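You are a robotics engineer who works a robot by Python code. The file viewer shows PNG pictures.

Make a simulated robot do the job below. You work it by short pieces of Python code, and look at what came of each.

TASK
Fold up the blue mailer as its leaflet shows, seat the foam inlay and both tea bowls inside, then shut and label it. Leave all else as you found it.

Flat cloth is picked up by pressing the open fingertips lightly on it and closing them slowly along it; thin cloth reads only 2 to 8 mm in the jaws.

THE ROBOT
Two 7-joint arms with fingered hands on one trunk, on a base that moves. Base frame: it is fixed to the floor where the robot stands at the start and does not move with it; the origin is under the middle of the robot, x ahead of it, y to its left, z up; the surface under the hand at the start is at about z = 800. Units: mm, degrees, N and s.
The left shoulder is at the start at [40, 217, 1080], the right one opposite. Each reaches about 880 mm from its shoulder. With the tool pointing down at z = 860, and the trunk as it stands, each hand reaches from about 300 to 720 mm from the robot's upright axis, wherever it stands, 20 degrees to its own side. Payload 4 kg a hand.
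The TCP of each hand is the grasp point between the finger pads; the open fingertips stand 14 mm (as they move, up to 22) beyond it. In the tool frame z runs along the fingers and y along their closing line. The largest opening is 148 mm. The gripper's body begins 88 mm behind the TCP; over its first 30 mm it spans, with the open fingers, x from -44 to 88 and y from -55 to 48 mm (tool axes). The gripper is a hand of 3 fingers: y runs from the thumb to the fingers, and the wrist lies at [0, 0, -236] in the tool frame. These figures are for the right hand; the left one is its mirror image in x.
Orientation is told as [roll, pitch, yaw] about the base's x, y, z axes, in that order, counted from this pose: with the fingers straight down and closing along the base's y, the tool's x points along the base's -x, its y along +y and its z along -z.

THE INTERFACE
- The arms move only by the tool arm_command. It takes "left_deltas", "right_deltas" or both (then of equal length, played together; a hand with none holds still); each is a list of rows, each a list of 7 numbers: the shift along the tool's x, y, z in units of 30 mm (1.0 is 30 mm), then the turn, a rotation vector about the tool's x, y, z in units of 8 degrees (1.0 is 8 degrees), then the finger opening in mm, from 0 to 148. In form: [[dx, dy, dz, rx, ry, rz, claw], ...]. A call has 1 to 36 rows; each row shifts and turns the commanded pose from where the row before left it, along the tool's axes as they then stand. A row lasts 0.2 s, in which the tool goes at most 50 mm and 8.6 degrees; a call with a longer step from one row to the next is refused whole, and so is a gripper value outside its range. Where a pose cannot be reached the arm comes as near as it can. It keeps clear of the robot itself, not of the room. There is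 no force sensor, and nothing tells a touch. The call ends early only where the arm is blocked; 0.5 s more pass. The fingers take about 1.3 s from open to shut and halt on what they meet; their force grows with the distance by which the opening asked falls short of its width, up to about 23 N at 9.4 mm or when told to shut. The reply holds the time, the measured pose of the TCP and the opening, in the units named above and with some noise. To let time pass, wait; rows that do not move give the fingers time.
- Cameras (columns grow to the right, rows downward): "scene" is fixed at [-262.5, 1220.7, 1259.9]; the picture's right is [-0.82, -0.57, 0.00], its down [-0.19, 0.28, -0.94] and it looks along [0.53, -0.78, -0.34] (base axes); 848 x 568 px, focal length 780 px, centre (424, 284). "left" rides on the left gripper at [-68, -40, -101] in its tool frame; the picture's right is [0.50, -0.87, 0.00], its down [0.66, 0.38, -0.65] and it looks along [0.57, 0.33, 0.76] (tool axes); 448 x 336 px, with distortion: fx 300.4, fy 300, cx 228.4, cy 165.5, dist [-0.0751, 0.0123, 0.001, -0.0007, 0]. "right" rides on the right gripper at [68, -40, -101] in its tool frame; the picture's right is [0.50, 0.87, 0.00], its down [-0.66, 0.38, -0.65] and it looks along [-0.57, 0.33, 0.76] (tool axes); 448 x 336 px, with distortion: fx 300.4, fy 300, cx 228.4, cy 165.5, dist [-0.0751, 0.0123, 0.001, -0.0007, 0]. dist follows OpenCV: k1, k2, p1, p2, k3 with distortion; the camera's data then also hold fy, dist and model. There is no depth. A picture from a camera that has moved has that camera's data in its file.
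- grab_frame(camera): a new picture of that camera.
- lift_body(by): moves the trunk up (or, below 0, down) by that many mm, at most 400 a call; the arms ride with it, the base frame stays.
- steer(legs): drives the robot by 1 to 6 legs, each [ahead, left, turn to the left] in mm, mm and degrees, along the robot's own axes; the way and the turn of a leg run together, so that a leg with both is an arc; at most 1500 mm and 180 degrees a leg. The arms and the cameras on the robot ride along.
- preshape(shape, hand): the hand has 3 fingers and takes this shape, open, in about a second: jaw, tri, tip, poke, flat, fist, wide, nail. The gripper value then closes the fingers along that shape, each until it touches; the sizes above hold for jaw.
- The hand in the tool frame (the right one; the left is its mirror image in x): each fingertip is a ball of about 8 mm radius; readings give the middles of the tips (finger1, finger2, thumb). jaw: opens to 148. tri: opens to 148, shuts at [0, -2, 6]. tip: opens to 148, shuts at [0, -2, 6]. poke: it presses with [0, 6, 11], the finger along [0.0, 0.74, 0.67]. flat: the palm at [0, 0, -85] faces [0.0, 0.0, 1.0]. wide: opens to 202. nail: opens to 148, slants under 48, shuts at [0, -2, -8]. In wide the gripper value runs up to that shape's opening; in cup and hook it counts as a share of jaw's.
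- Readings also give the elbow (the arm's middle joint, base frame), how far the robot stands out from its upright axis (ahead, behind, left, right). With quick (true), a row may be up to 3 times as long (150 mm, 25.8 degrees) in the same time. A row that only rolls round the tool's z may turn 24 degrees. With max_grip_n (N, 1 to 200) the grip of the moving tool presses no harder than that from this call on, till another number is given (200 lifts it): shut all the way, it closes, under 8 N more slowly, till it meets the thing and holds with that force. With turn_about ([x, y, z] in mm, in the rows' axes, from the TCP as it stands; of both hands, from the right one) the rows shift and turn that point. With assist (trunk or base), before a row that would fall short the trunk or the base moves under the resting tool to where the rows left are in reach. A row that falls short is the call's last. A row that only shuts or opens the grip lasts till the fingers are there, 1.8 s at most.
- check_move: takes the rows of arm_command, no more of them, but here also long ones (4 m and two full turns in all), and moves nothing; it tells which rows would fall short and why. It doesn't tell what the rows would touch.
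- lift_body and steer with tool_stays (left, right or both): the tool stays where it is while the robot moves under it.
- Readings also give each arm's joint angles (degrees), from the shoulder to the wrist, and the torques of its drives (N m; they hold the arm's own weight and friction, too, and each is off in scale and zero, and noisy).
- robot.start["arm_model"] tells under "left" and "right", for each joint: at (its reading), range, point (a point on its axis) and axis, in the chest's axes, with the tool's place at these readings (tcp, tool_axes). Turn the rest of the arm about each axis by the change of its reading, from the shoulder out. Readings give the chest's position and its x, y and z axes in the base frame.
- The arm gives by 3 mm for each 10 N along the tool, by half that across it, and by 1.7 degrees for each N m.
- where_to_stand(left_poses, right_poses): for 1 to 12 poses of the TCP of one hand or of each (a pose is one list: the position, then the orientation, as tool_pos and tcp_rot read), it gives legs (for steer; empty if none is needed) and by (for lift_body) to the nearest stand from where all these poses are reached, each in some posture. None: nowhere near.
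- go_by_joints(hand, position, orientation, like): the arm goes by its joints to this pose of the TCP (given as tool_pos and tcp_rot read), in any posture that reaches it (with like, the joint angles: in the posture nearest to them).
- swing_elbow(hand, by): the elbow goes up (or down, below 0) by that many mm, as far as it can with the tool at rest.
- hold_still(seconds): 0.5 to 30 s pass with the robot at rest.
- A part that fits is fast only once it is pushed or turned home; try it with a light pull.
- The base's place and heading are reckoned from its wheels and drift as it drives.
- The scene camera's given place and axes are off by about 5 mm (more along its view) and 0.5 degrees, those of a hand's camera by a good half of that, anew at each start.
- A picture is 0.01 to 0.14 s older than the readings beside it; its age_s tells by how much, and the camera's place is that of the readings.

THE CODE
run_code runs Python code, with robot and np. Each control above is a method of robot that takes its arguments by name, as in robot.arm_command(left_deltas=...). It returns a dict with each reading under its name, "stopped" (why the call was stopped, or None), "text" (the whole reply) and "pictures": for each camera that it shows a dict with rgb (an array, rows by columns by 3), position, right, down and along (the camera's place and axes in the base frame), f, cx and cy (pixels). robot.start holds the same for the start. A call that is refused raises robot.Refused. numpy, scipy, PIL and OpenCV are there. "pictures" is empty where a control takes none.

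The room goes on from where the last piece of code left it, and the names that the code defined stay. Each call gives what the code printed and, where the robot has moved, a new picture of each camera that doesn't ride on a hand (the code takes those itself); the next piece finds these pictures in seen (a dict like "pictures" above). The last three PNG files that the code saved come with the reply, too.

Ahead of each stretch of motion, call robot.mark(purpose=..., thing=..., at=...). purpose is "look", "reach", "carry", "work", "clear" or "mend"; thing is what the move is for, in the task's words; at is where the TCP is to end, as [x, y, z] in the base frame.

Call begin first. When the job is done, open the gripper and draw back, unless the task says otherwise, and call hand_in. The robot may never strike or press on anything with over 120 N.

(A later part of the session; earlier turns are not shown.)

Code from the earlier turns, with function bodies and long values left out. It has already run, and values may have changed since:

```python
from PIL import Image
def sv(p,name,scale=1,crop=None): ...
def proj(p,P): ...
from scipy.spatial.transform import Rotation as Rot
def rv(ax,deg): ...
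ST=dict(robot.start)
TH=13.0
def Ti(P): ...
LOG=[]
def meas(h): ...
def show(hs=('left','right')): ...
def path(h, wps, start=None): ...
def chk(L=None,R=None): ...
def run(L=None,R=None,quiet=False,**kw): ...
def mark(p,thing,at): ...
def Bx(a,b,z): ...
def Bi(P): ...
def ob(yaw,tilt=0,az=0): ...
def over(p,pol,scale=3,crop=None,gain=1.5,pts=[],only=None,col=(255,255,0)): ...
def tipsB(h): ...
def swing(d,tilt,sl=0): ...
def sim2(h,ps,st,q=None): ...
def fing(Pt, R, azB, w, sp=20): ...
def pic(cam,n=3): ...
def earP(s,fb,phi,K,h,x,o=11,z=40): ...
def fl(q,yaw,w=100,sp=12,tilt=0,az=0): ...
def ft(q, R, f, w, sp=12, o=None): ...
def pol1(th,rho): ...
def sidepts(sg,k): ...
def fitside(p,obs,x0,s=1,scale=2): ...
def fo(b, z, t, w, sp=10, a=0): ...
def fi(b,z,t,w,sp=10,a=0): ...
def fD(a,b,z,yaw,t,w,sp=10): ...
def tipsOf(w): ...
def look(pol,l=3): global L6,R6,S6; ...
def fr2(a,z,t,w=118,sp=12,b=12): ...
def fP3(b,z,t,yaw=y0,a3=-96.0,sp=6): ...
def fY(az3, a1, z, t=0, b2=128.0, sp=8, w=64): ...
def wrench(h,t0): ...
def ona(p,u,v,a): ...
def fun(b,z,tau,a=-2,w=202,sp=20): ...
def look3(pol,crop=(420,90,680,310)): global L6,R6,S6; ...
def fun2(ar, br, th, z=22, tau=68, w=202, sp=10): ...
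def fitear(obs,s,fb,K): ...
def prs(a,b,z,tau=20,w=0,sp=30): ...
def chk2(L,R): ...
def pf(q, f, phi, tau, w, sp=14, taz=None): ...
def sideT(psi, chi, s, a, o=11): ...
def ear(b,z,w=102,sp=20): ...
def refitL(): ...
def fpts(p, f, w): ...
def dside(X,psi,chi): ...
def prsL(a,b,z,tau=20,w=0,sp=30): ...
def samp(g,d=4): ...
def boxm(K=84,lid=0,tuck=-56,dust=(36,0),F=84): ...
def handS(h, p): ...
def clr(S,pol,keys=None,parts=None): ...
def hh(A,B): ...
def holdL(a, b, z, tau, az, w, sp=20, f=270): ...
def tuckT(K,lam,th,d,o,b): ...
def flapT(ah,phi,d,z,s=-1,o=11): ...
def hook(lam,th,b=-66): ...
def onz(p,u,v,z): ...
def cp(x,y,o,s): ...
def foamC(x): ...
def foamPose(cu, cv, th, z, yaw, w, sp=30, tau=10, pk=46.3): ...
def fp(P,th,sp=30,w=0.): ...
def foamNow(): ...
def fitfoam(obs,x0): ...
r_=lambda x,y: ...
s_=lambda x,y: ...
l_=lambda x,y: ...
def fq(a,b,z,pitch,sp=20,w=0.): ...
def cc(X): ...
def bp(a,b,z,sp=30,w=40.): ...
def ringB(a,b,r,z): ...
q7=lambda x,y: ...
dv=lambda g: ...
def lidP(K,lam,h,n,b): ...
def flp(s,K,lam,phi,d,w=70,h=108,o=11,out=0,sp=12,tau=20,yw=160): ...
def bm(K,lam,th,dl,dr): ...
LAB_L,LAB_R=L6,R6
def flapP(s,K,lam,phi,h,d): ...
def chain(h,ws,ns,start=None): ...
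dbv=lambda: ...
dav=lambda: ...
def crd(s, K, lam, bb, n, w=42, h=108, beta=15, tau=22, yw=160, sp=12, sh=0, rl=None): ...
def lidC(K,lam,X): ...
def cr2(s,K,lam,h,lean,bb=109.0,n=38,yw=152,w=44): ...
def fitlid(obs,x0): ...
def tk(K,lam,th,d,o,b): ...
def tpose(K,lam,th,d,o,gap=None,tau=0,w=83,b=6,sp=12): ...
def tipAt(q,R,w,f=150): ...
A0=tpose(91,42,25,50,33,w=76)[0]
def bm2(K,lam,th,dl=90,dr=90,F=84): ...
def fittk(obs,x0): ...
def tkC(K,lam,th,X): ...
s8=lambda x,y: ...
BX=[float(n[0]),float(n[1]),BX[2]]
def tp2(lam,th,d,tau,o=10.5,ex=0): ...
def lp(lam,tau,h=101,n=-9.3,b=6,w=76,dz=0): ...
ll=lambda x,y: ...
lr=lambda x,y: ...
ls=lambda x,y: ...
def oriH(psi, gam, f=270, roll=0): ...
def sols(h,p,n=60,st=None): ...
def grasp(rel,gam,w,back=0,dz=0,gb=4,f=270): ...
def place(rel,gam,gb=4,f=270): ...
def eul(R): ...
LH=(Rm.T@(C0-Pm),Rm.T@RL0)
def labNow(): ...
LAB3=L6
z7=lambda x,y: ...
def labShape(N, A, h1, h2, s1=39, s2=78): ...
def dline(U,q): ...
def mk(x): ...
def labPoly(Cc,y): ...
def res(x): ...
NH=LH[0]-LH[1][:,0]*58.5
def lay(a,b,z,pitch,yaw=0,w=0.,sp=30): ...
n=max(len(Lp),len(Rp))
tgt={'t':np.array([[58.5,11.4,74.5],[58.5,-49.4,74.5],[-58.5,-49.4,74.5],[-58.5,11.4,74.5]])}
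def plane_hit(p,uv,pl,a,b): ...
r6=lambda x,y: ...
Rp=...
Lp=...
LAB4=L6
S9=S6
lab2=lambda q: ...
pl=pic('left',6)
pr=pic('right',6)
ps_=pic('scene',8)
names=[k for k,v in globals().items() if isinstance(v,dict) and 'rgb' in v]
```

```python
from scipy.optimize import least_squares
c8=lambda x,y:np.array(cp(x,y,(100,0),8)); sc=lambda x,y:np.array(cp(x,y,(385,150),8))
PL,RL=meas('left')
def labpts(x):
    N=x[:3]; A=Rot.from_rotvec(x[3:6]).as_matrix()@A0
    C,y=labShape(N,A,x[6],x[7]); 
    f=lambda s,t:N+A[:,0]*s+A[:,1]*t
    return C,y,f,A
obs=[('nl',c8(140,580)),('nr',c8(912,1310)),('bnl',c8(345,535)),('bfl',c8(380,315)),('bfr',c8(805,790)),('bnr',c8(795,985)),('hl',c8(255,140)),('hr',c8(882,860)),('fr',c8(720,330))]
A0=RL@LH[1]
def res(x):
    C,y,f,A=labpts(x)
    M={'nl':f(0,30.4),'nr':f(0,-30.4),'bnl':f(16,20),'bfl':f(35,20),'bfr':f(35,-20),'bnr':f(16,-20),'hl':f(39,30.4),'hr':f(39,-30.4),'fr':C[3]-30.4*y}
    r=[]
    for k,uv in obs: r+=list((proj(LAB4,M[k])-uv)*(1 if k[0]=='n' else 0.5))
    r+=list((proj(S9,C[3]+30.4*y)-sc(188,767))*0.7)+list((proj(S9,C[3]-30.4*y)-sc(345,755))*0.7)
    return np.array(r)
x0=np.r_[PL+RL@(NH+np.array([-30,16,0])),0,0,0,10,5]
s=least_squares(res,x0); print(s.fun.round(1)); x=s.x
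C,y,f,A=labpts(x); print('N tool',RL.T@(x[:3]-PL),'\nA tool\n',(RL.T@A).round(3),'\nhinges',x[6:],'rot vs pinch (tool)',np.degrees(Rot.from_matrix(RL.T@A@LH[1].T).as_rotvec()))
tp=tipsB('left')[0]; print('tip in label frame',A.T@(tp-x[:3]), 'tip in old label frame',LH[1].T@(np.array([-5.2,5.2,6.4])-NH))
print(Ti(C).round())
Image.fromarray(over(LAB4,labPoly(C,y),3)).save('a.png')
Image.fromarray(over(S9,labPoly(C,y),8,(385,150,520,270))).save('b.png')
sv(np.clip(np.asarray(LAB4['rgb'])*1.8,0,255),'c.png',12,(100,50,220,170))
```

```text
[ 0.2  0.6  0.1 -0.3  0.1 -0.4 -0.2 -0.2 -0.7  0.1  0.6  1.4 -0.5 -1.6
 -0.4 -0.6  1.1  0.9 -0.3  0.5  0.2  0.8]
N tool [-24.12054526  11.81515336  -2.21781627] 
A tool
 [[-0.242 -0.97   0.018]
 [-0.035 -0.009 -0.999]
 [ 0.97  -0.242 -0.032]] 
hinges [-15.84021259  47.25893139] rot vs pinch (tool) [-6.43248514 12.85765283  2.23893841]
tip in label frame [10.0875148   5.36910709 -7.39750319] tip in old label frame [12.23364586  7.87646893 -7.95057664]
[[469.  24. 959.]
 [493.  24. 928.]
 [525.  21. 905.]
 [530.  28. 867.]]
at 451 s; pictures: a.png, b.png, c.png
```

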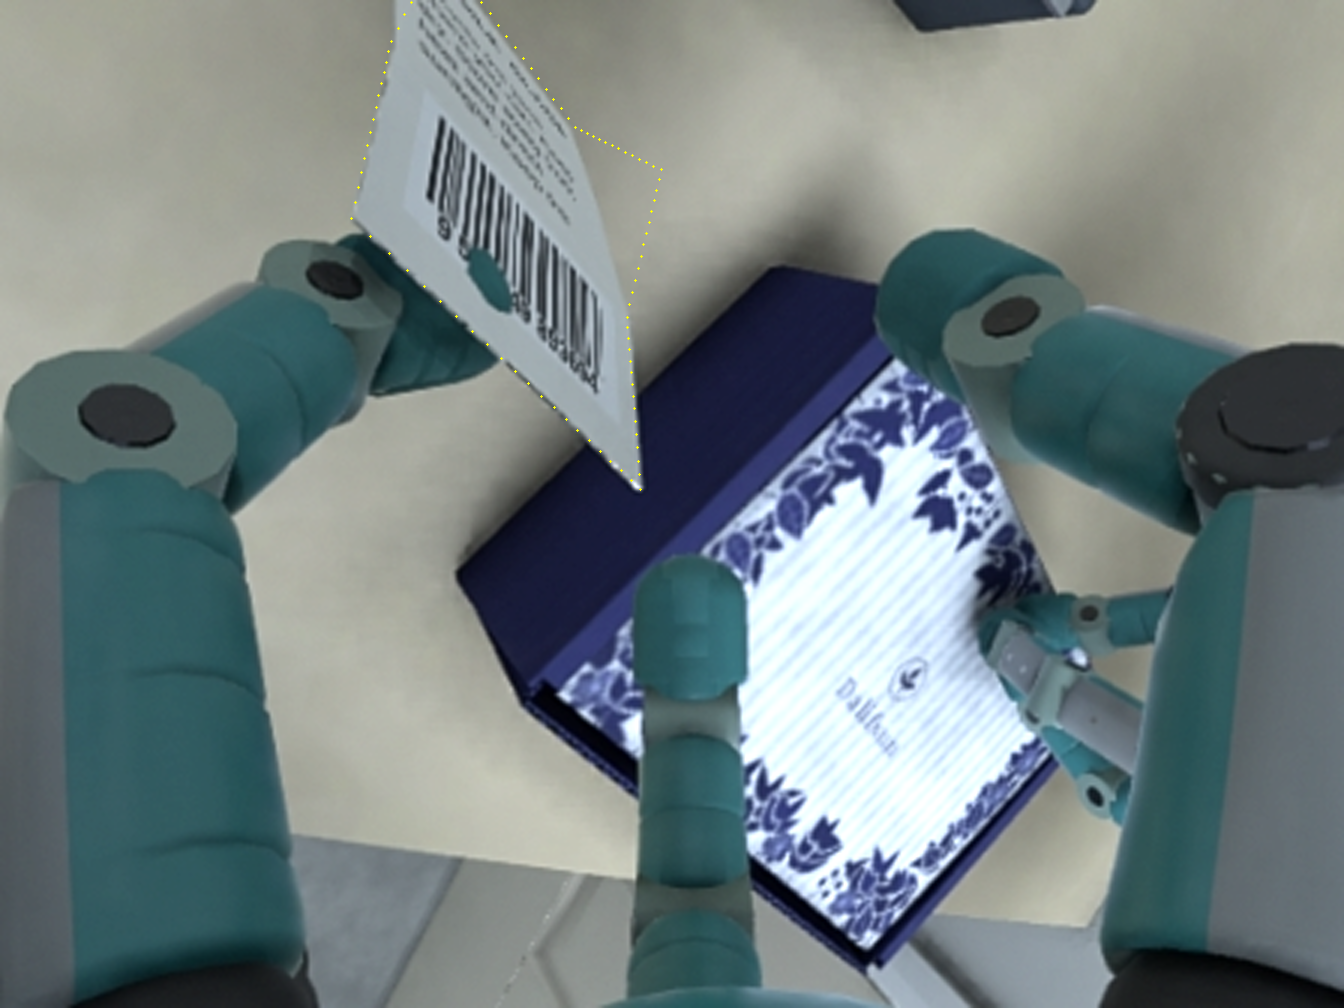

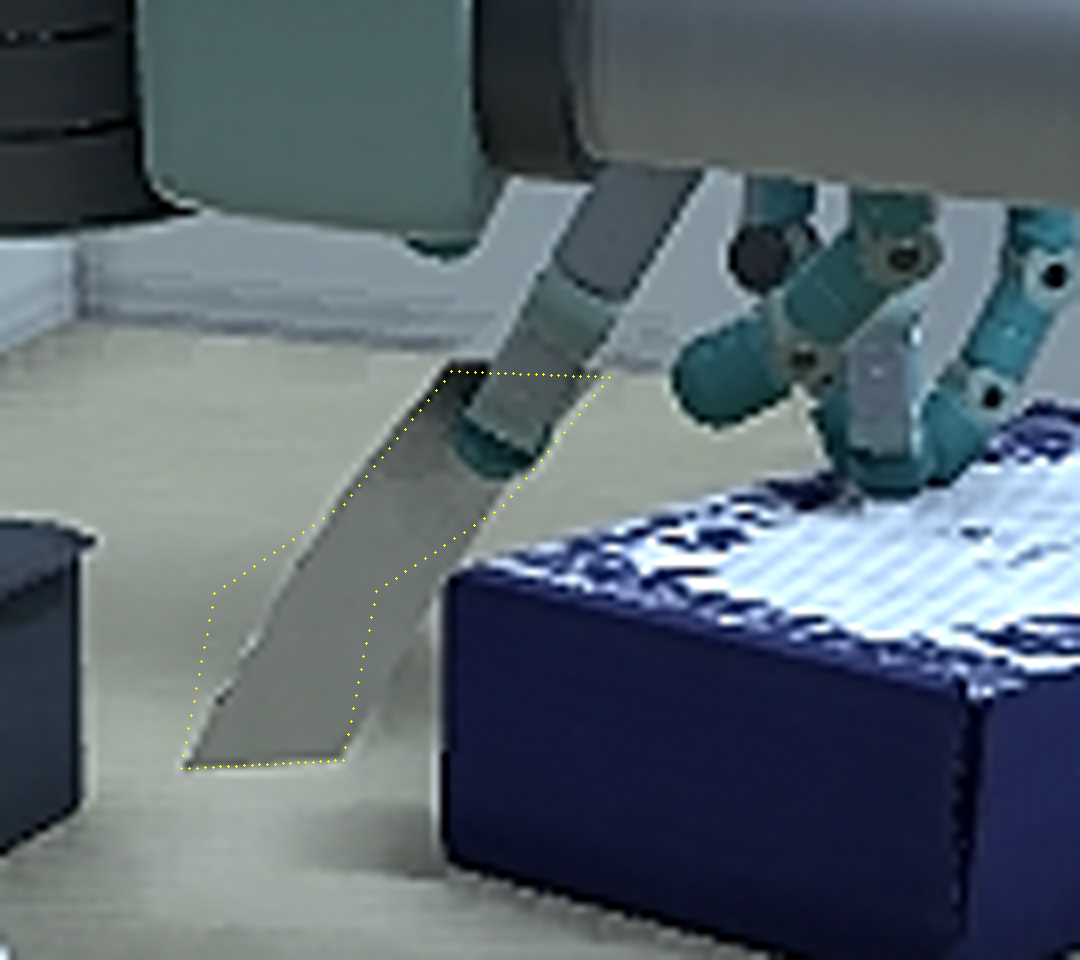

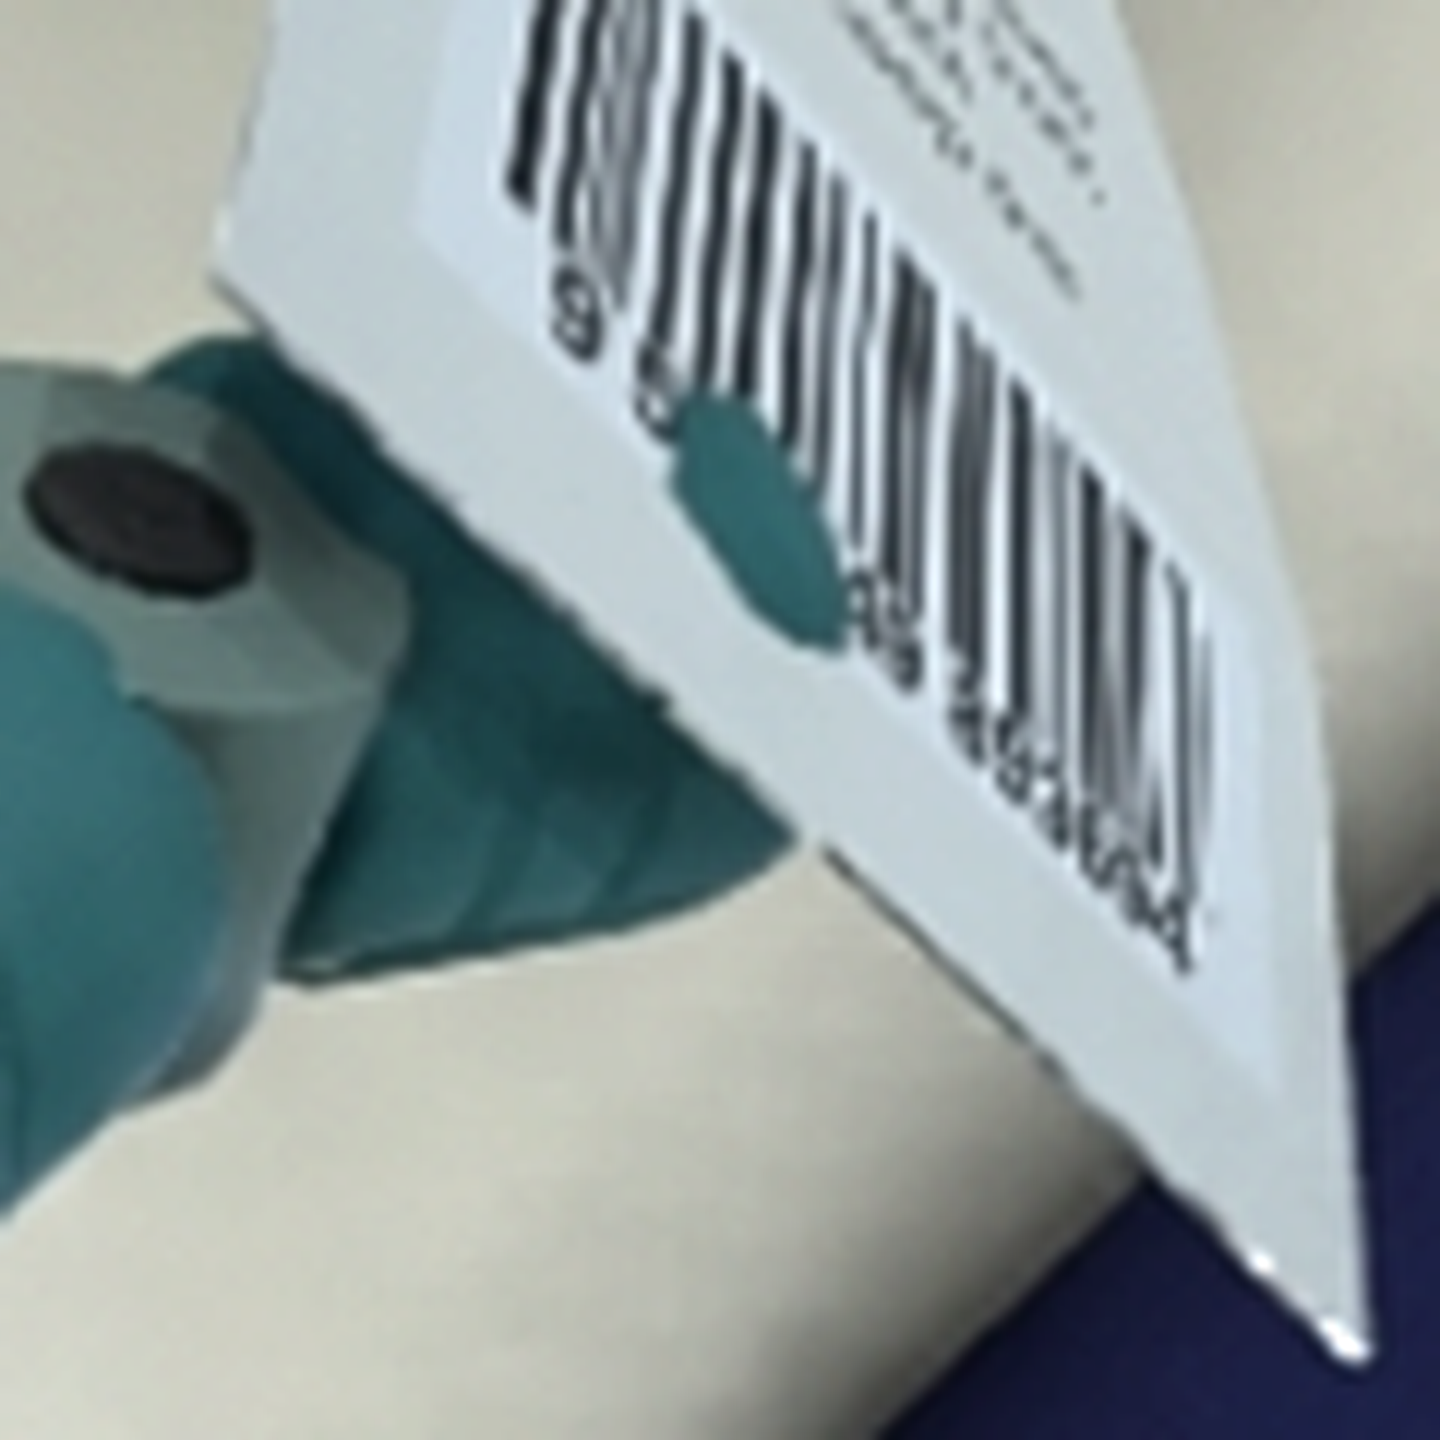

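```python
def res2(x):
    r=list(res(x)); r+= [(x[6]-8)/4,(x[7]-2)/2]
    C,y,f,A=labpts(x)
    r+=list((proj(S9,f(0,-30.4))-sc(450,362))*0.5)
    return np.array(r)
x0=np.r_[PL+RL@(NH+np.array([-30,16,0])),0,0,0,10,3]
s=least_squares(res2,x0); print(s.fun.round(1)); x=s.x
C,y,f,A=labpts(x); print('N tool',RL.T@(x[:3]-PL),'\nA tool\n',(RL.T@A).round(3),'\nhinges',x[6:],'rot vs pinch (tool)',np.degrees(Rot.from_matrix(RL.T@A@LH[1].T).as_rotvec()))
tp=tipsB('left')[0]; print('tip in label frame',A.T@(tp-x[:3]))
print(Ti(C).round())
Image.fromarray(over(LAB4,labPoly(C,y),4,(90,0,260,180))).save('a.png')
Image.fromarray(over(S9,labPoly(C,y),8,(385,150,520,270))).save('b.png')
sv(np.clip(np.asarray(S9['rgb'])*1.8,0,255),'c.png',14,(395,180,475,255))
```

```text
[-0.3 -0.2  1.2  0.4  0.1 -0.6 -0.2 -0.2 -0.3  0.4  1.   1.6 -0.6 -1.7
  0.  -0.3  0.8 -0.5 -1.2  2.5 -0.7  2.4 -0.3 -0.  10.2  0.8]
N tool [-24.47619816  11.17955055  -3.17993124] 
A tool
 [[-0.233 -0.972  0.009]
 [-0.029 -0.003 -1.   ]
 [ 0.972 -0.233 -0.027]] 
hinges [6.8260163  1.94515619] rot vs pinch (tool) [-6.66563106 13.42489814  1.78471173]
tip in label frame [10.92179411  4.93949662 -7.94990181]
[[469.  24. 960.]
 [493.  24. 929.]
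 [514.  26. 896.]
 [533.  28. 862.]]
at 451 s; pictures: a.png, b.png, c.png
```

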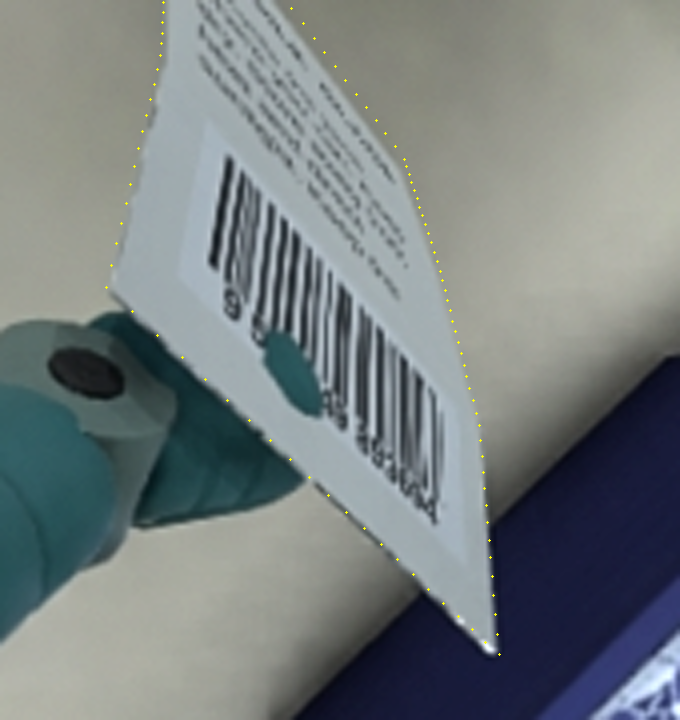

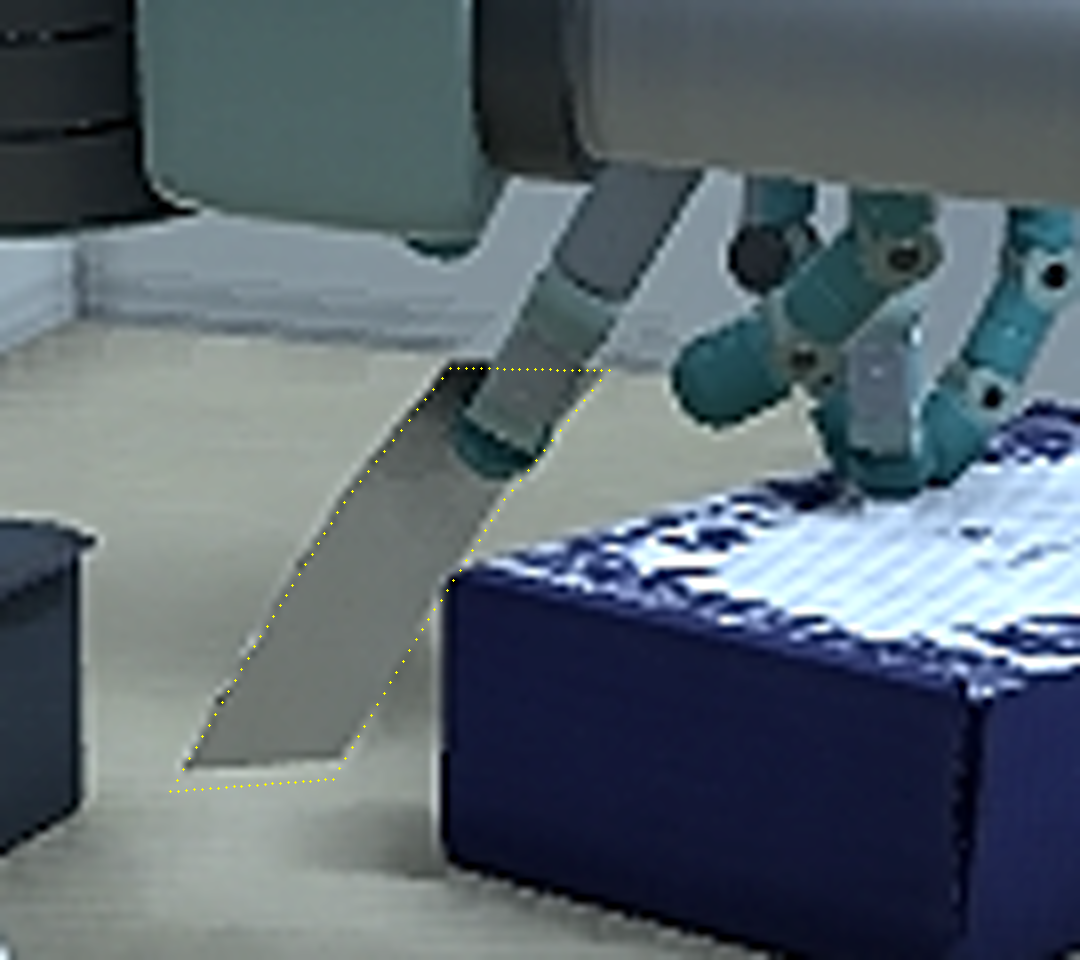

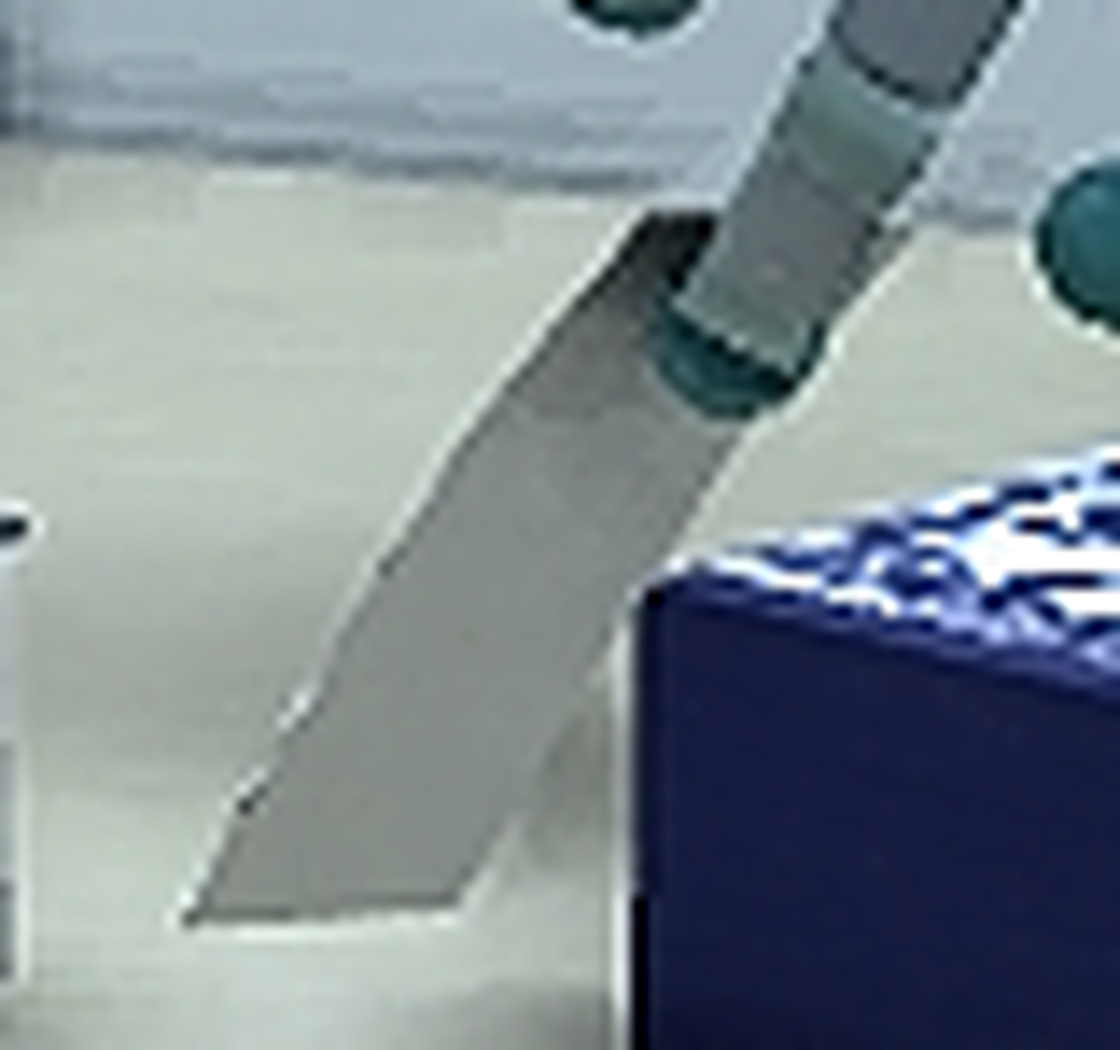

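```python
AH=RL.T@A; N2=RL.T@(x[:3]-PL)+AH[:,0]*0.0; SEG=38.7
H1=N2+AH[:,0]*SEG
def lay2(a,b,z,pitch,yaw=0,w=60.,sp=30):
    A=rv([0,0,1],TH+BX[2]+yaw)@rv([0,1,0],pitch); R=A@AH.T; return (Bx(a,b,z)-R@H1,R,w,sp)
def hclr(pL,pR):
    a=handS('left',pL); b=handS('right',pR); best=(1e9,)
    for i,(C,r) in a.items():
        for j,(D,s) in b.items():
            d=(np.linalg.norm(C[:,None]-D[None],axis=2)-r[:,None]-s[None]).min()
            if d<best[0]: best=(round(float(d),1),i,j)
    return best
for th in (38,45,52):
    p=lay2(-19.3,-19,75.2,th)
    S=handS('left',p); print(th,'TCP',Bi(p[0]).round(),'tips',[S[f][0][0].round().tolist() for f in(150,30,270)],'cam',S['cam'][0].round())
    sim2('left',path('left',[lay2(10,60,160,40),lay2(0,-19,135,38),p]),ST)
    for a_ in (39,8,0):
        out=[]
        for yaw in range(30,151,15):
            for tilt,az in[(0,0)]+[(t,z) for t in(10,20,30) for z in range(0,360,30)]:
                R=ob(yaw,tilt,az); P=Bx(a_,-19,82.5)-R@np.array([0,0,6.])
                out.append((hclr(p,(P,R,0))[0],yaw,tilt,az))
        for t in (0,10,20,30): print('   a',a_,sorted([o for o in out if o[2]==t])[::-1][:3])
print(Bi(Bx(0,0,0)+ob(90,20,0)[:,2]), Bi(Bx(0,0,0)+ob(90,20,90)[:,2]))
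print({h:[j['range'] for j in robot.start['arm_model'][h]['joints']] for h in('left','right')} if 'joints' in robot.start['arm_model']['left'] else robot.start['arm_model']['left'])
```

```text
38 TCP [-45. -44. 109.] tips [[-46.0, -13.0, 86.0], [-58.0, -77.0, 96.0], [-16.0, -45.0, 135.0]] cam [[-86.  54. 199.]]
  left err 0.0 elbow v 88.0 277.0 u 419.0 461.0 z 1012.0 qmin [  79.   -1.  -85.  118.   80. -135.  -41.] qmax [  91.   30.  -73.  131.  112. -131.  -28.]
   a 39 [(28.2, 120, 0, 0), (25.9, 105, 0, 0), (17.9, 135, 0, 0)]
   a 39 [(37.9, 120, 10, 240), (36.1, 120, 10, 210), (34.5, 105, 10, 150)]
   a 39 [(41.4, 120, 20, 240), (41.4, 120, 20, 210), (40.5, 105, 20, 150)]
   a 39 [(46.5, 120, 30, 210), (45.3, 105, 30, 180), (44.9, 120, 30, 240)]
   a 8 [(1.8, 135, 0, 0), (1.8, 120, 0, 0), (1.0, 105, 0, 0)]
   a 8 [(16.8, 120, 10, 180), (16.6, 135, 10, 210), (14.7, 120, 10, 150)]
   a 8 [(21.9, 120, 20, 180), (21.1, 135, 20, 210), (17.3, 120, 20, 210)]
   a 8 [(25.6, 120, 30, 180), (24.1, 135, 30, 210), (22.6, 105, 30, 150)]
   a 0 [(-4.2, 135, 0, 0), (-4.2, 120, 0, 0), (-4.2, 105, 0, 0)]
   a 0 [(10.8, 120, 10, 180), (10.1, 135, 10, 210), (8.4, 120, 10, 150)]
   a 0 [(15.7, 120, 20, 180), (13.6, 135, 20, 210), (12.4, 105, 20, 150)]
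   a 0 [(19.0, 120, 30, 180), (18.2, 105, 30, 150), (16.6, 135, 30, 210)]
45 TCP [-40. -44. 112.] tips [[-45.0, -13.0, 89.0], [-55.0, -77.0, 101.0], [-9.0, -45.0, 134.0]] cam [[-71.  54. 207.]]
  left err 0.0 elbow v 88.0 277.0 u 422.0 461.0 z 1017.0 qmin [  79.   -1.  -80.  118.   86. -134.  -41.] qmax [  91.   30.  -73.  131.  112. -131.  -33.]
   a 39 [(16.4, 120, 0, 0), (16.4, 105, 0, 0), (14.3, 135, 0, 0)]
   a 39 [(33.2, 120, 10, 210), (31.2, 120, 10, 240), (30.0, 120, 10, 180)]
   a 39 [(37.6, 120, 20, 210), (34.3, 105, 20, 150), (34.1, 120, 20, 240)]
   a 39 [(42.0, 120, 30, 210), (38.3, 105, 30, 180), (37.6, 120, 30, 240)]
   a 8 [(-8.4, 150, 0, 0), (-8.4, 135, 0, 0), (-8.4, 120, 0, 0)]
   a 8 [(9.0, 135, 10, 210), (7.9, 120, 10, 180), (7.2, 120, 10, 210)]
   a 8 [(18.3, 135, 20, 210), (15.8, 120, 20, 180), (13.9, 135, 20, 240)]
   a 8 [(21.7, 135, 30, 210), (20.9, 120, 30, 180), (17.9, 105, 30, 150)]
   a 0 [(-13.5, 150, 0, 0), (-13.5, 135, 0, 0), (-13.5, 120, 0, 0)]
   a 0 [(2.9, 135, 10, 210), (2.5, 150, 10, 210), (2.5, 30, 10, 210)]
   a 0 [(11.1, 135, 20, 210), (10.9, 150, 20, 210), (10.9, 30, 20, 210)]
   a 0 [(15.1, 120, 30, 180), (14.5, 105, 30, 150), (14.2, 150, 30, 210)]
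52 TCP [-36. -44. 114.] tips [[-43.0, -13.0, 92.0], [-52.0, -77.0, 105.0], [-2.0, -45.0, 132.0]] cam [[-54.  54. 212.]]
  left err 0.0 elbow v 88.0 277.0 u 424.0 461.0 z 1021.0 qmin [  79.   -1.  -79.  113.   87. -134.  -41.] qmax [  91.   30.  -73.  131.  112. -128.  -33.]
   a 39 [(5.6, 135, 0, 0), (5.6, 120, 0, 0), (5.6, 105, 0, 0)]
   a 39 [(24.4, 120, 10, 210), (24.2, 120, 10, 180), (20.7, 135, 10, 240)]
   a 39 [(31.9, 120, 20, 210), (29.0, 120, 20, 180), (28.4, 135, 20, 240)]
   a 39 [(36.0, 120, 30, 210), (33.5, 135, 30, 240), (32.1, 120, 30, 180)]
   a 8 [(-15.9, 150, 0, 0), (-15.9, 135, 0, 0), (-15.9, 120, 0, 0)]
   a 8 [(-0.5, 150, 10, 210), (-0.5, 135, 10, 210), (-0.5, 120, 10, 210)]
   a 8 [(12.7, 135, 20, 210), (11.2, 45, 20, 240), (10.6, 150, 20, 210)]
   a 8 [(17.0, 135, 30, 210), (16.4, 150, 30, 210), (16.4, 30, 30, 210)]
   a 0 [(-20.2, 150, 0, 0), (-20.2, 135, 0, 0), (-20.2, 120, 0, 0)]
   a 0 [(-5.3, 150, 10, 240), (-5.3, 135, 10, 240), (-5.3, 45, 10, 240)]
   a 0 [(8.1, 150, 20, 210), (8.1, 30, 20, 210), (6.2, 135, 20, 210)]
   a 0 [(11.4, 150, 30, 210), (11.4, 30, 30, 210), (10.3, 135, 30, 210)]
[ 3.42020143e-01 -1.98313588e-14 -9.39692621e-01] [-3.34454686e-14  3.42020143e-01 -9.39692621e-01]
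{'at': [100.8, 55.73, -76.69, 125.95, -119.45, 131.04, -64.48], 'range': [[-66.0, 170.0], [-23.0, 147.0], [-147.0, 147.0], [2.0, 144.0], [-164.0, 164.0], [-164.0, 164.0], [-172.0, 172.0]], 'point': [[35.1, 145.3, 1.1], [35.1, 215.5, 1.2], [95.7, 306.0, 13.1], [259.4, 500.7, 52.4], [310.7, 428.6, 83.4], [363.4, 253.1, 129.4], [363.8, 253.2, 74.4]], 'axis': [[0.0, -1.0, -0.001], [-0.1919, -0.001, 0.9814], [-0.5527, -0.8262, -0.1089], [0.3735, -0.1287, -0.9187], [-0.2787, 0.929, -0.2435], [0.3688, 0.7811, 0.5039], [-0.008, -0.001, 1.0]], 'slides': [False, False, False, False, False, False, False], 'tcp': [365.2, 253.4, -106.3], 'tool_axes': [[-1.0, -0.0004, -0.008], [-0.0004, 1.0, 0.001], [0.008, 0.001, -1.0]]}
at 451 s; pictures: none, as the robot has not moved
```

```python
from scipy.optimize import brentq,fsolve
def elast(t1,drop,k=5.2):
    # angles of pieces 2,3 for hinge 1 at height drop above the lid
    t1=np.radians(t1)
    def sh(V):
        return fsolve(lambda t:[t1+(1.5*np.cos(t[0])+.5*np.cos(t[1])-V*(np.cos(t[0])+np.cos(t[1])))/k-t[0], t[0]+(.5-V)*np.cos(t[1])/k-t[1]],[t1,t1])
    t=sh(0)
    if SEG*np.sin(t).sum()<=drop: return t
    V=brentq(lambda V:SEG*np.sin(sh(V)).sum()-drop,0,6); t=sh(V)
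    if t[1]<0: t=np.array([np.arcsin(min(1,drop/SEG)),0])
    return t
for th,z in[(30,145),(30,130),(32,120),(34,110),(36,100),(38,90),(40,82),(40,75.2)]:
    t=elast(th,z-75); print(th,z,np.degrees(t).round(),round(58-SEG*np.cos(t).sum(),1), round(z-SEG*np.sin(t).sum(),1))
RP=ob(120,10,190)
RW=(Bx(98,-55,135),RP,0.,25)
Lp=path('left',[lay2(-5,150,150,38,8,sp=28),lay2(2,-19,142,30,0,sp=28)])
Rp=path('right',[(Bx(46,-20,104),ob(93),0.,14),RW])
n=len(Lp); Rp2=Rp+[Rp[-1]]*(n-len(Rp))
print(len(Lp),len(Rp),[hclr(a,b)[0] for a,b in zip(Lp,Rp2)])
for p in Lp:
    A_=p[1]@AH; th=np.degrees(np.arcsin(-A_[2,0])); t=elast(th,999); h=Bi(p[0]+p[1]@H1); print(h.round(),round(th),'far z',round(h[2]-SEG*np.sin(t).sum()))
chk(L=Lp,R=Rp)
sim2('right',Rp+path('right',[(Bx(39,-19,88),RP,0.),(Bx(8,-19,88),RP,0.)],start=Rp[-1]),ST)
```

```text
30 145 [45. 49.] 5.3 88.4
30 130 [44. 47.] 3.6 75.0
32 120 [37. 34.] -5.0 75.0
34 110 [30. 24.] -10.9 75.0
36 100 [24. 13.] -14.9 75.0
38 90 [19.  4.] -17.2 75.0
Traceback (most recent call last):
  File "code246", line 13, in <module>
    t=elast(th,z-75); print(th,z,np.degrees(t).round(),round(58-SEG*np.cos(t).sum(),1), round(z-SEG*np.sin(t).sum(),1))
  File "code246", line 9, in elast
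    V=brentq(lambda V:SEG*np.sin(sh(V)).sum()-drop,0,6); t=sh(V)
ValueError: f(a) and f(b) must have different signs
at 451 s; pictures: none, as the robot has not moved
```

```python
RP=ob(120,10,190)
RW=(Bx(98,-55,135),RP,0.,25)
Lp=path('left',[lay2(-5,150,150,36,8,sp=28),lay2(3,-19,142,30,0,sp=28)])
Rp=path('right',[(Bx(46,-20,104),ob(93),0.,14),RW])
n=len(Lp); Rp2=Rp+[Rp[-1]]*(n-len(Rp))
print(len(Lp),len(Rp),[hclr(a,b)[0] for a,b in zip(Lp,Rp2)])
for p in Lp:
    A_=p[1]@AH; th=np.degrees(np.arcsin(-A_[2,0])); t=elast(th,999); h=Bi(p[0]+p[1]@H1); print(h.round(),round(th),'far z',round(h[2]-SEG*np.sin(t).sum()))
chk(L=Lp,R=Rp)
sim2('right',Rp+path('right',[(Bx(39,-19,88),RP,0.),(Bx(8,-19,88),RP,0.)],start=Rp[-1]),ST)
```

```text
9 6 [113.7, 90.8, 83.6, 79.5, 80.5, 77.6, 60.0, 49.6, 49.9]
[-14. 205. 137.] 47 far z 70
[ -9. 177. 143.] 42 far z 79
[ -5. 150. 150.] 36 far z 89
[ -4. 122. 149.] 35 far z 89
[ -2.  94. 147.] 34 far z 88
[ -1.  66. 146.] 33 far z 87
[  0.  37. 145.] 32 far z 87
[  2.   9. 143.] 31 far z 86
[  3. -19. 142.] 30 far z 85
left 9 rows; ik err 0.0 elbow v 84.0 279.0 z 1056.0 end [ 423.   84. 1056.] q [  85.   -1.  -84.  121.   81. -137.  -28.]
   every row is in reach
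right 6 rows; ik err 0.2 elbow v -387.0 -325.0 z 1139.0 end [ 264. -325. 1166.] q [ 105.   11. -110.   47. -104.  120.  -37.]
   every row is in reach
  right err 0.2 elbow v -387.0 -325.0 u 231.0 264.0 z 1139.0 qmin [ 100.   11. -110.   47. -114.  106.  -37.] qmax [ 105.   23.  -98.   83. -104.  120.   26.]
at 451 s; pictures: scene
```

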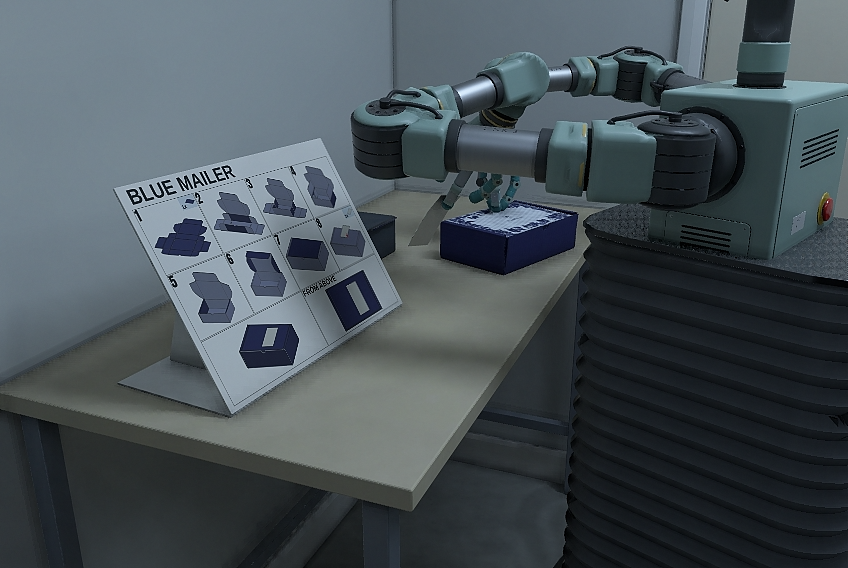

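```python
Lp=path('left',[lay2(-5,152,155,36,8,sp=28),lay2(3,-19,142,30,0,sp=28)])
mark('mend','label',Lp[-1][0])
r=run(L=Lp,R=Rp)
pl=pic('left',6); pr=pic('right',6); ps_=pic('scene',6)
def labNow(drop=None):
    P,R=meas('left'); A_=R@AH; th=np.degrees(np.arcsin(-A_[2,0])); h=Bi(P+R@H1)
    if drop is None: drop=h[2]-75
    if drop>15: t=np.degrees(elast(th,drop))
    else: t=np.array([np.degrees(np.arcsin(max(0,drop)/SEG)),0])
    N=P+R@N2; A2=A_@rv([0,1,0],t[0]-th); A3=A_@rv([0,1,0],t[1]-th)
    P1=N+A_[:,0]*SEG; P2=P1+A2[:,0]*SEG; P3=P2+A3[:,0]*SEG
    return np.array([N,P1,P2,P3]),A_[:,1]
C,y=labNow(); print(Bi(C).round(1)); print(tgt)
tg=tgt if isinstance(tgt,dict) else {'t':tgt}
def ov2(p,s=3,crop=None,gain=1.4):
    pol=dict(labPoly(*labNow())); pol.update(tg); return Image.fromarray(over(p,pol,s,crop,gain))
ov2(pl).save('a.png'); ov2(pr).save('b.png'); ov2(ps_,8,(436,150,586,280)).save('c.png')
```

```text
>> ["left joints allow a turn about the tool's z of: [150.0, -230.0]", "right joints allow a turn about the tool's z of: [230.0, -130.0]"]
left uvz [ 388.9 -229.9  971.5] err [ 0.3 -1.7 -0.8] rot err [ 0.1 -0.1  0.1] w 59.0 elbow [ 424.   82. 1066.]
   q [86.3, -1.6, -85.1, 121.9, 82.2, -138.5, -25.6] tq [16.1, 1.0, 7.47, 0.79, -0.49, -0.67, -0.09]
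   tips [[401.3, -201.5, 948.4], [366.5, -257.0, 956.9], [411.4, -238.9, 1001.1]]
right uvz [ 503.7 -282.5  935.6] err [ 2.1 -0.1  0.6] rot err [ 0.  -0.1 -0.2] w 0.2 elbow [ 264. -330. 1171.]
   q [105.3, 11.9, -109.7, 49.4, -104.3, 118.9, -35.2] tq [21.77, -0.88, 5.76, -0.42, 0.2, 0.32, -0.21]
   tips [[500.1, -287.7, 929.8], [498.5, -278.4, 930.6], [508.0, -282.1, 930.0]]
[[-29.6 -20.5 160.6]
 [  3.9 -20.4 141.3]
 [ 31.2 -20.3 113.8]
 [ 56.6 -20.1  84.7]]
{'t': array([[ 58.5,  11.4,  74.5],
       [ 58.5, -49.4,  74.5],
       [-58.5, -49.4,  74.5],
       [-58.5,  11.4,  74.5]])}
at 454 s; pictures: scene, a.png, b.png, c.png
```

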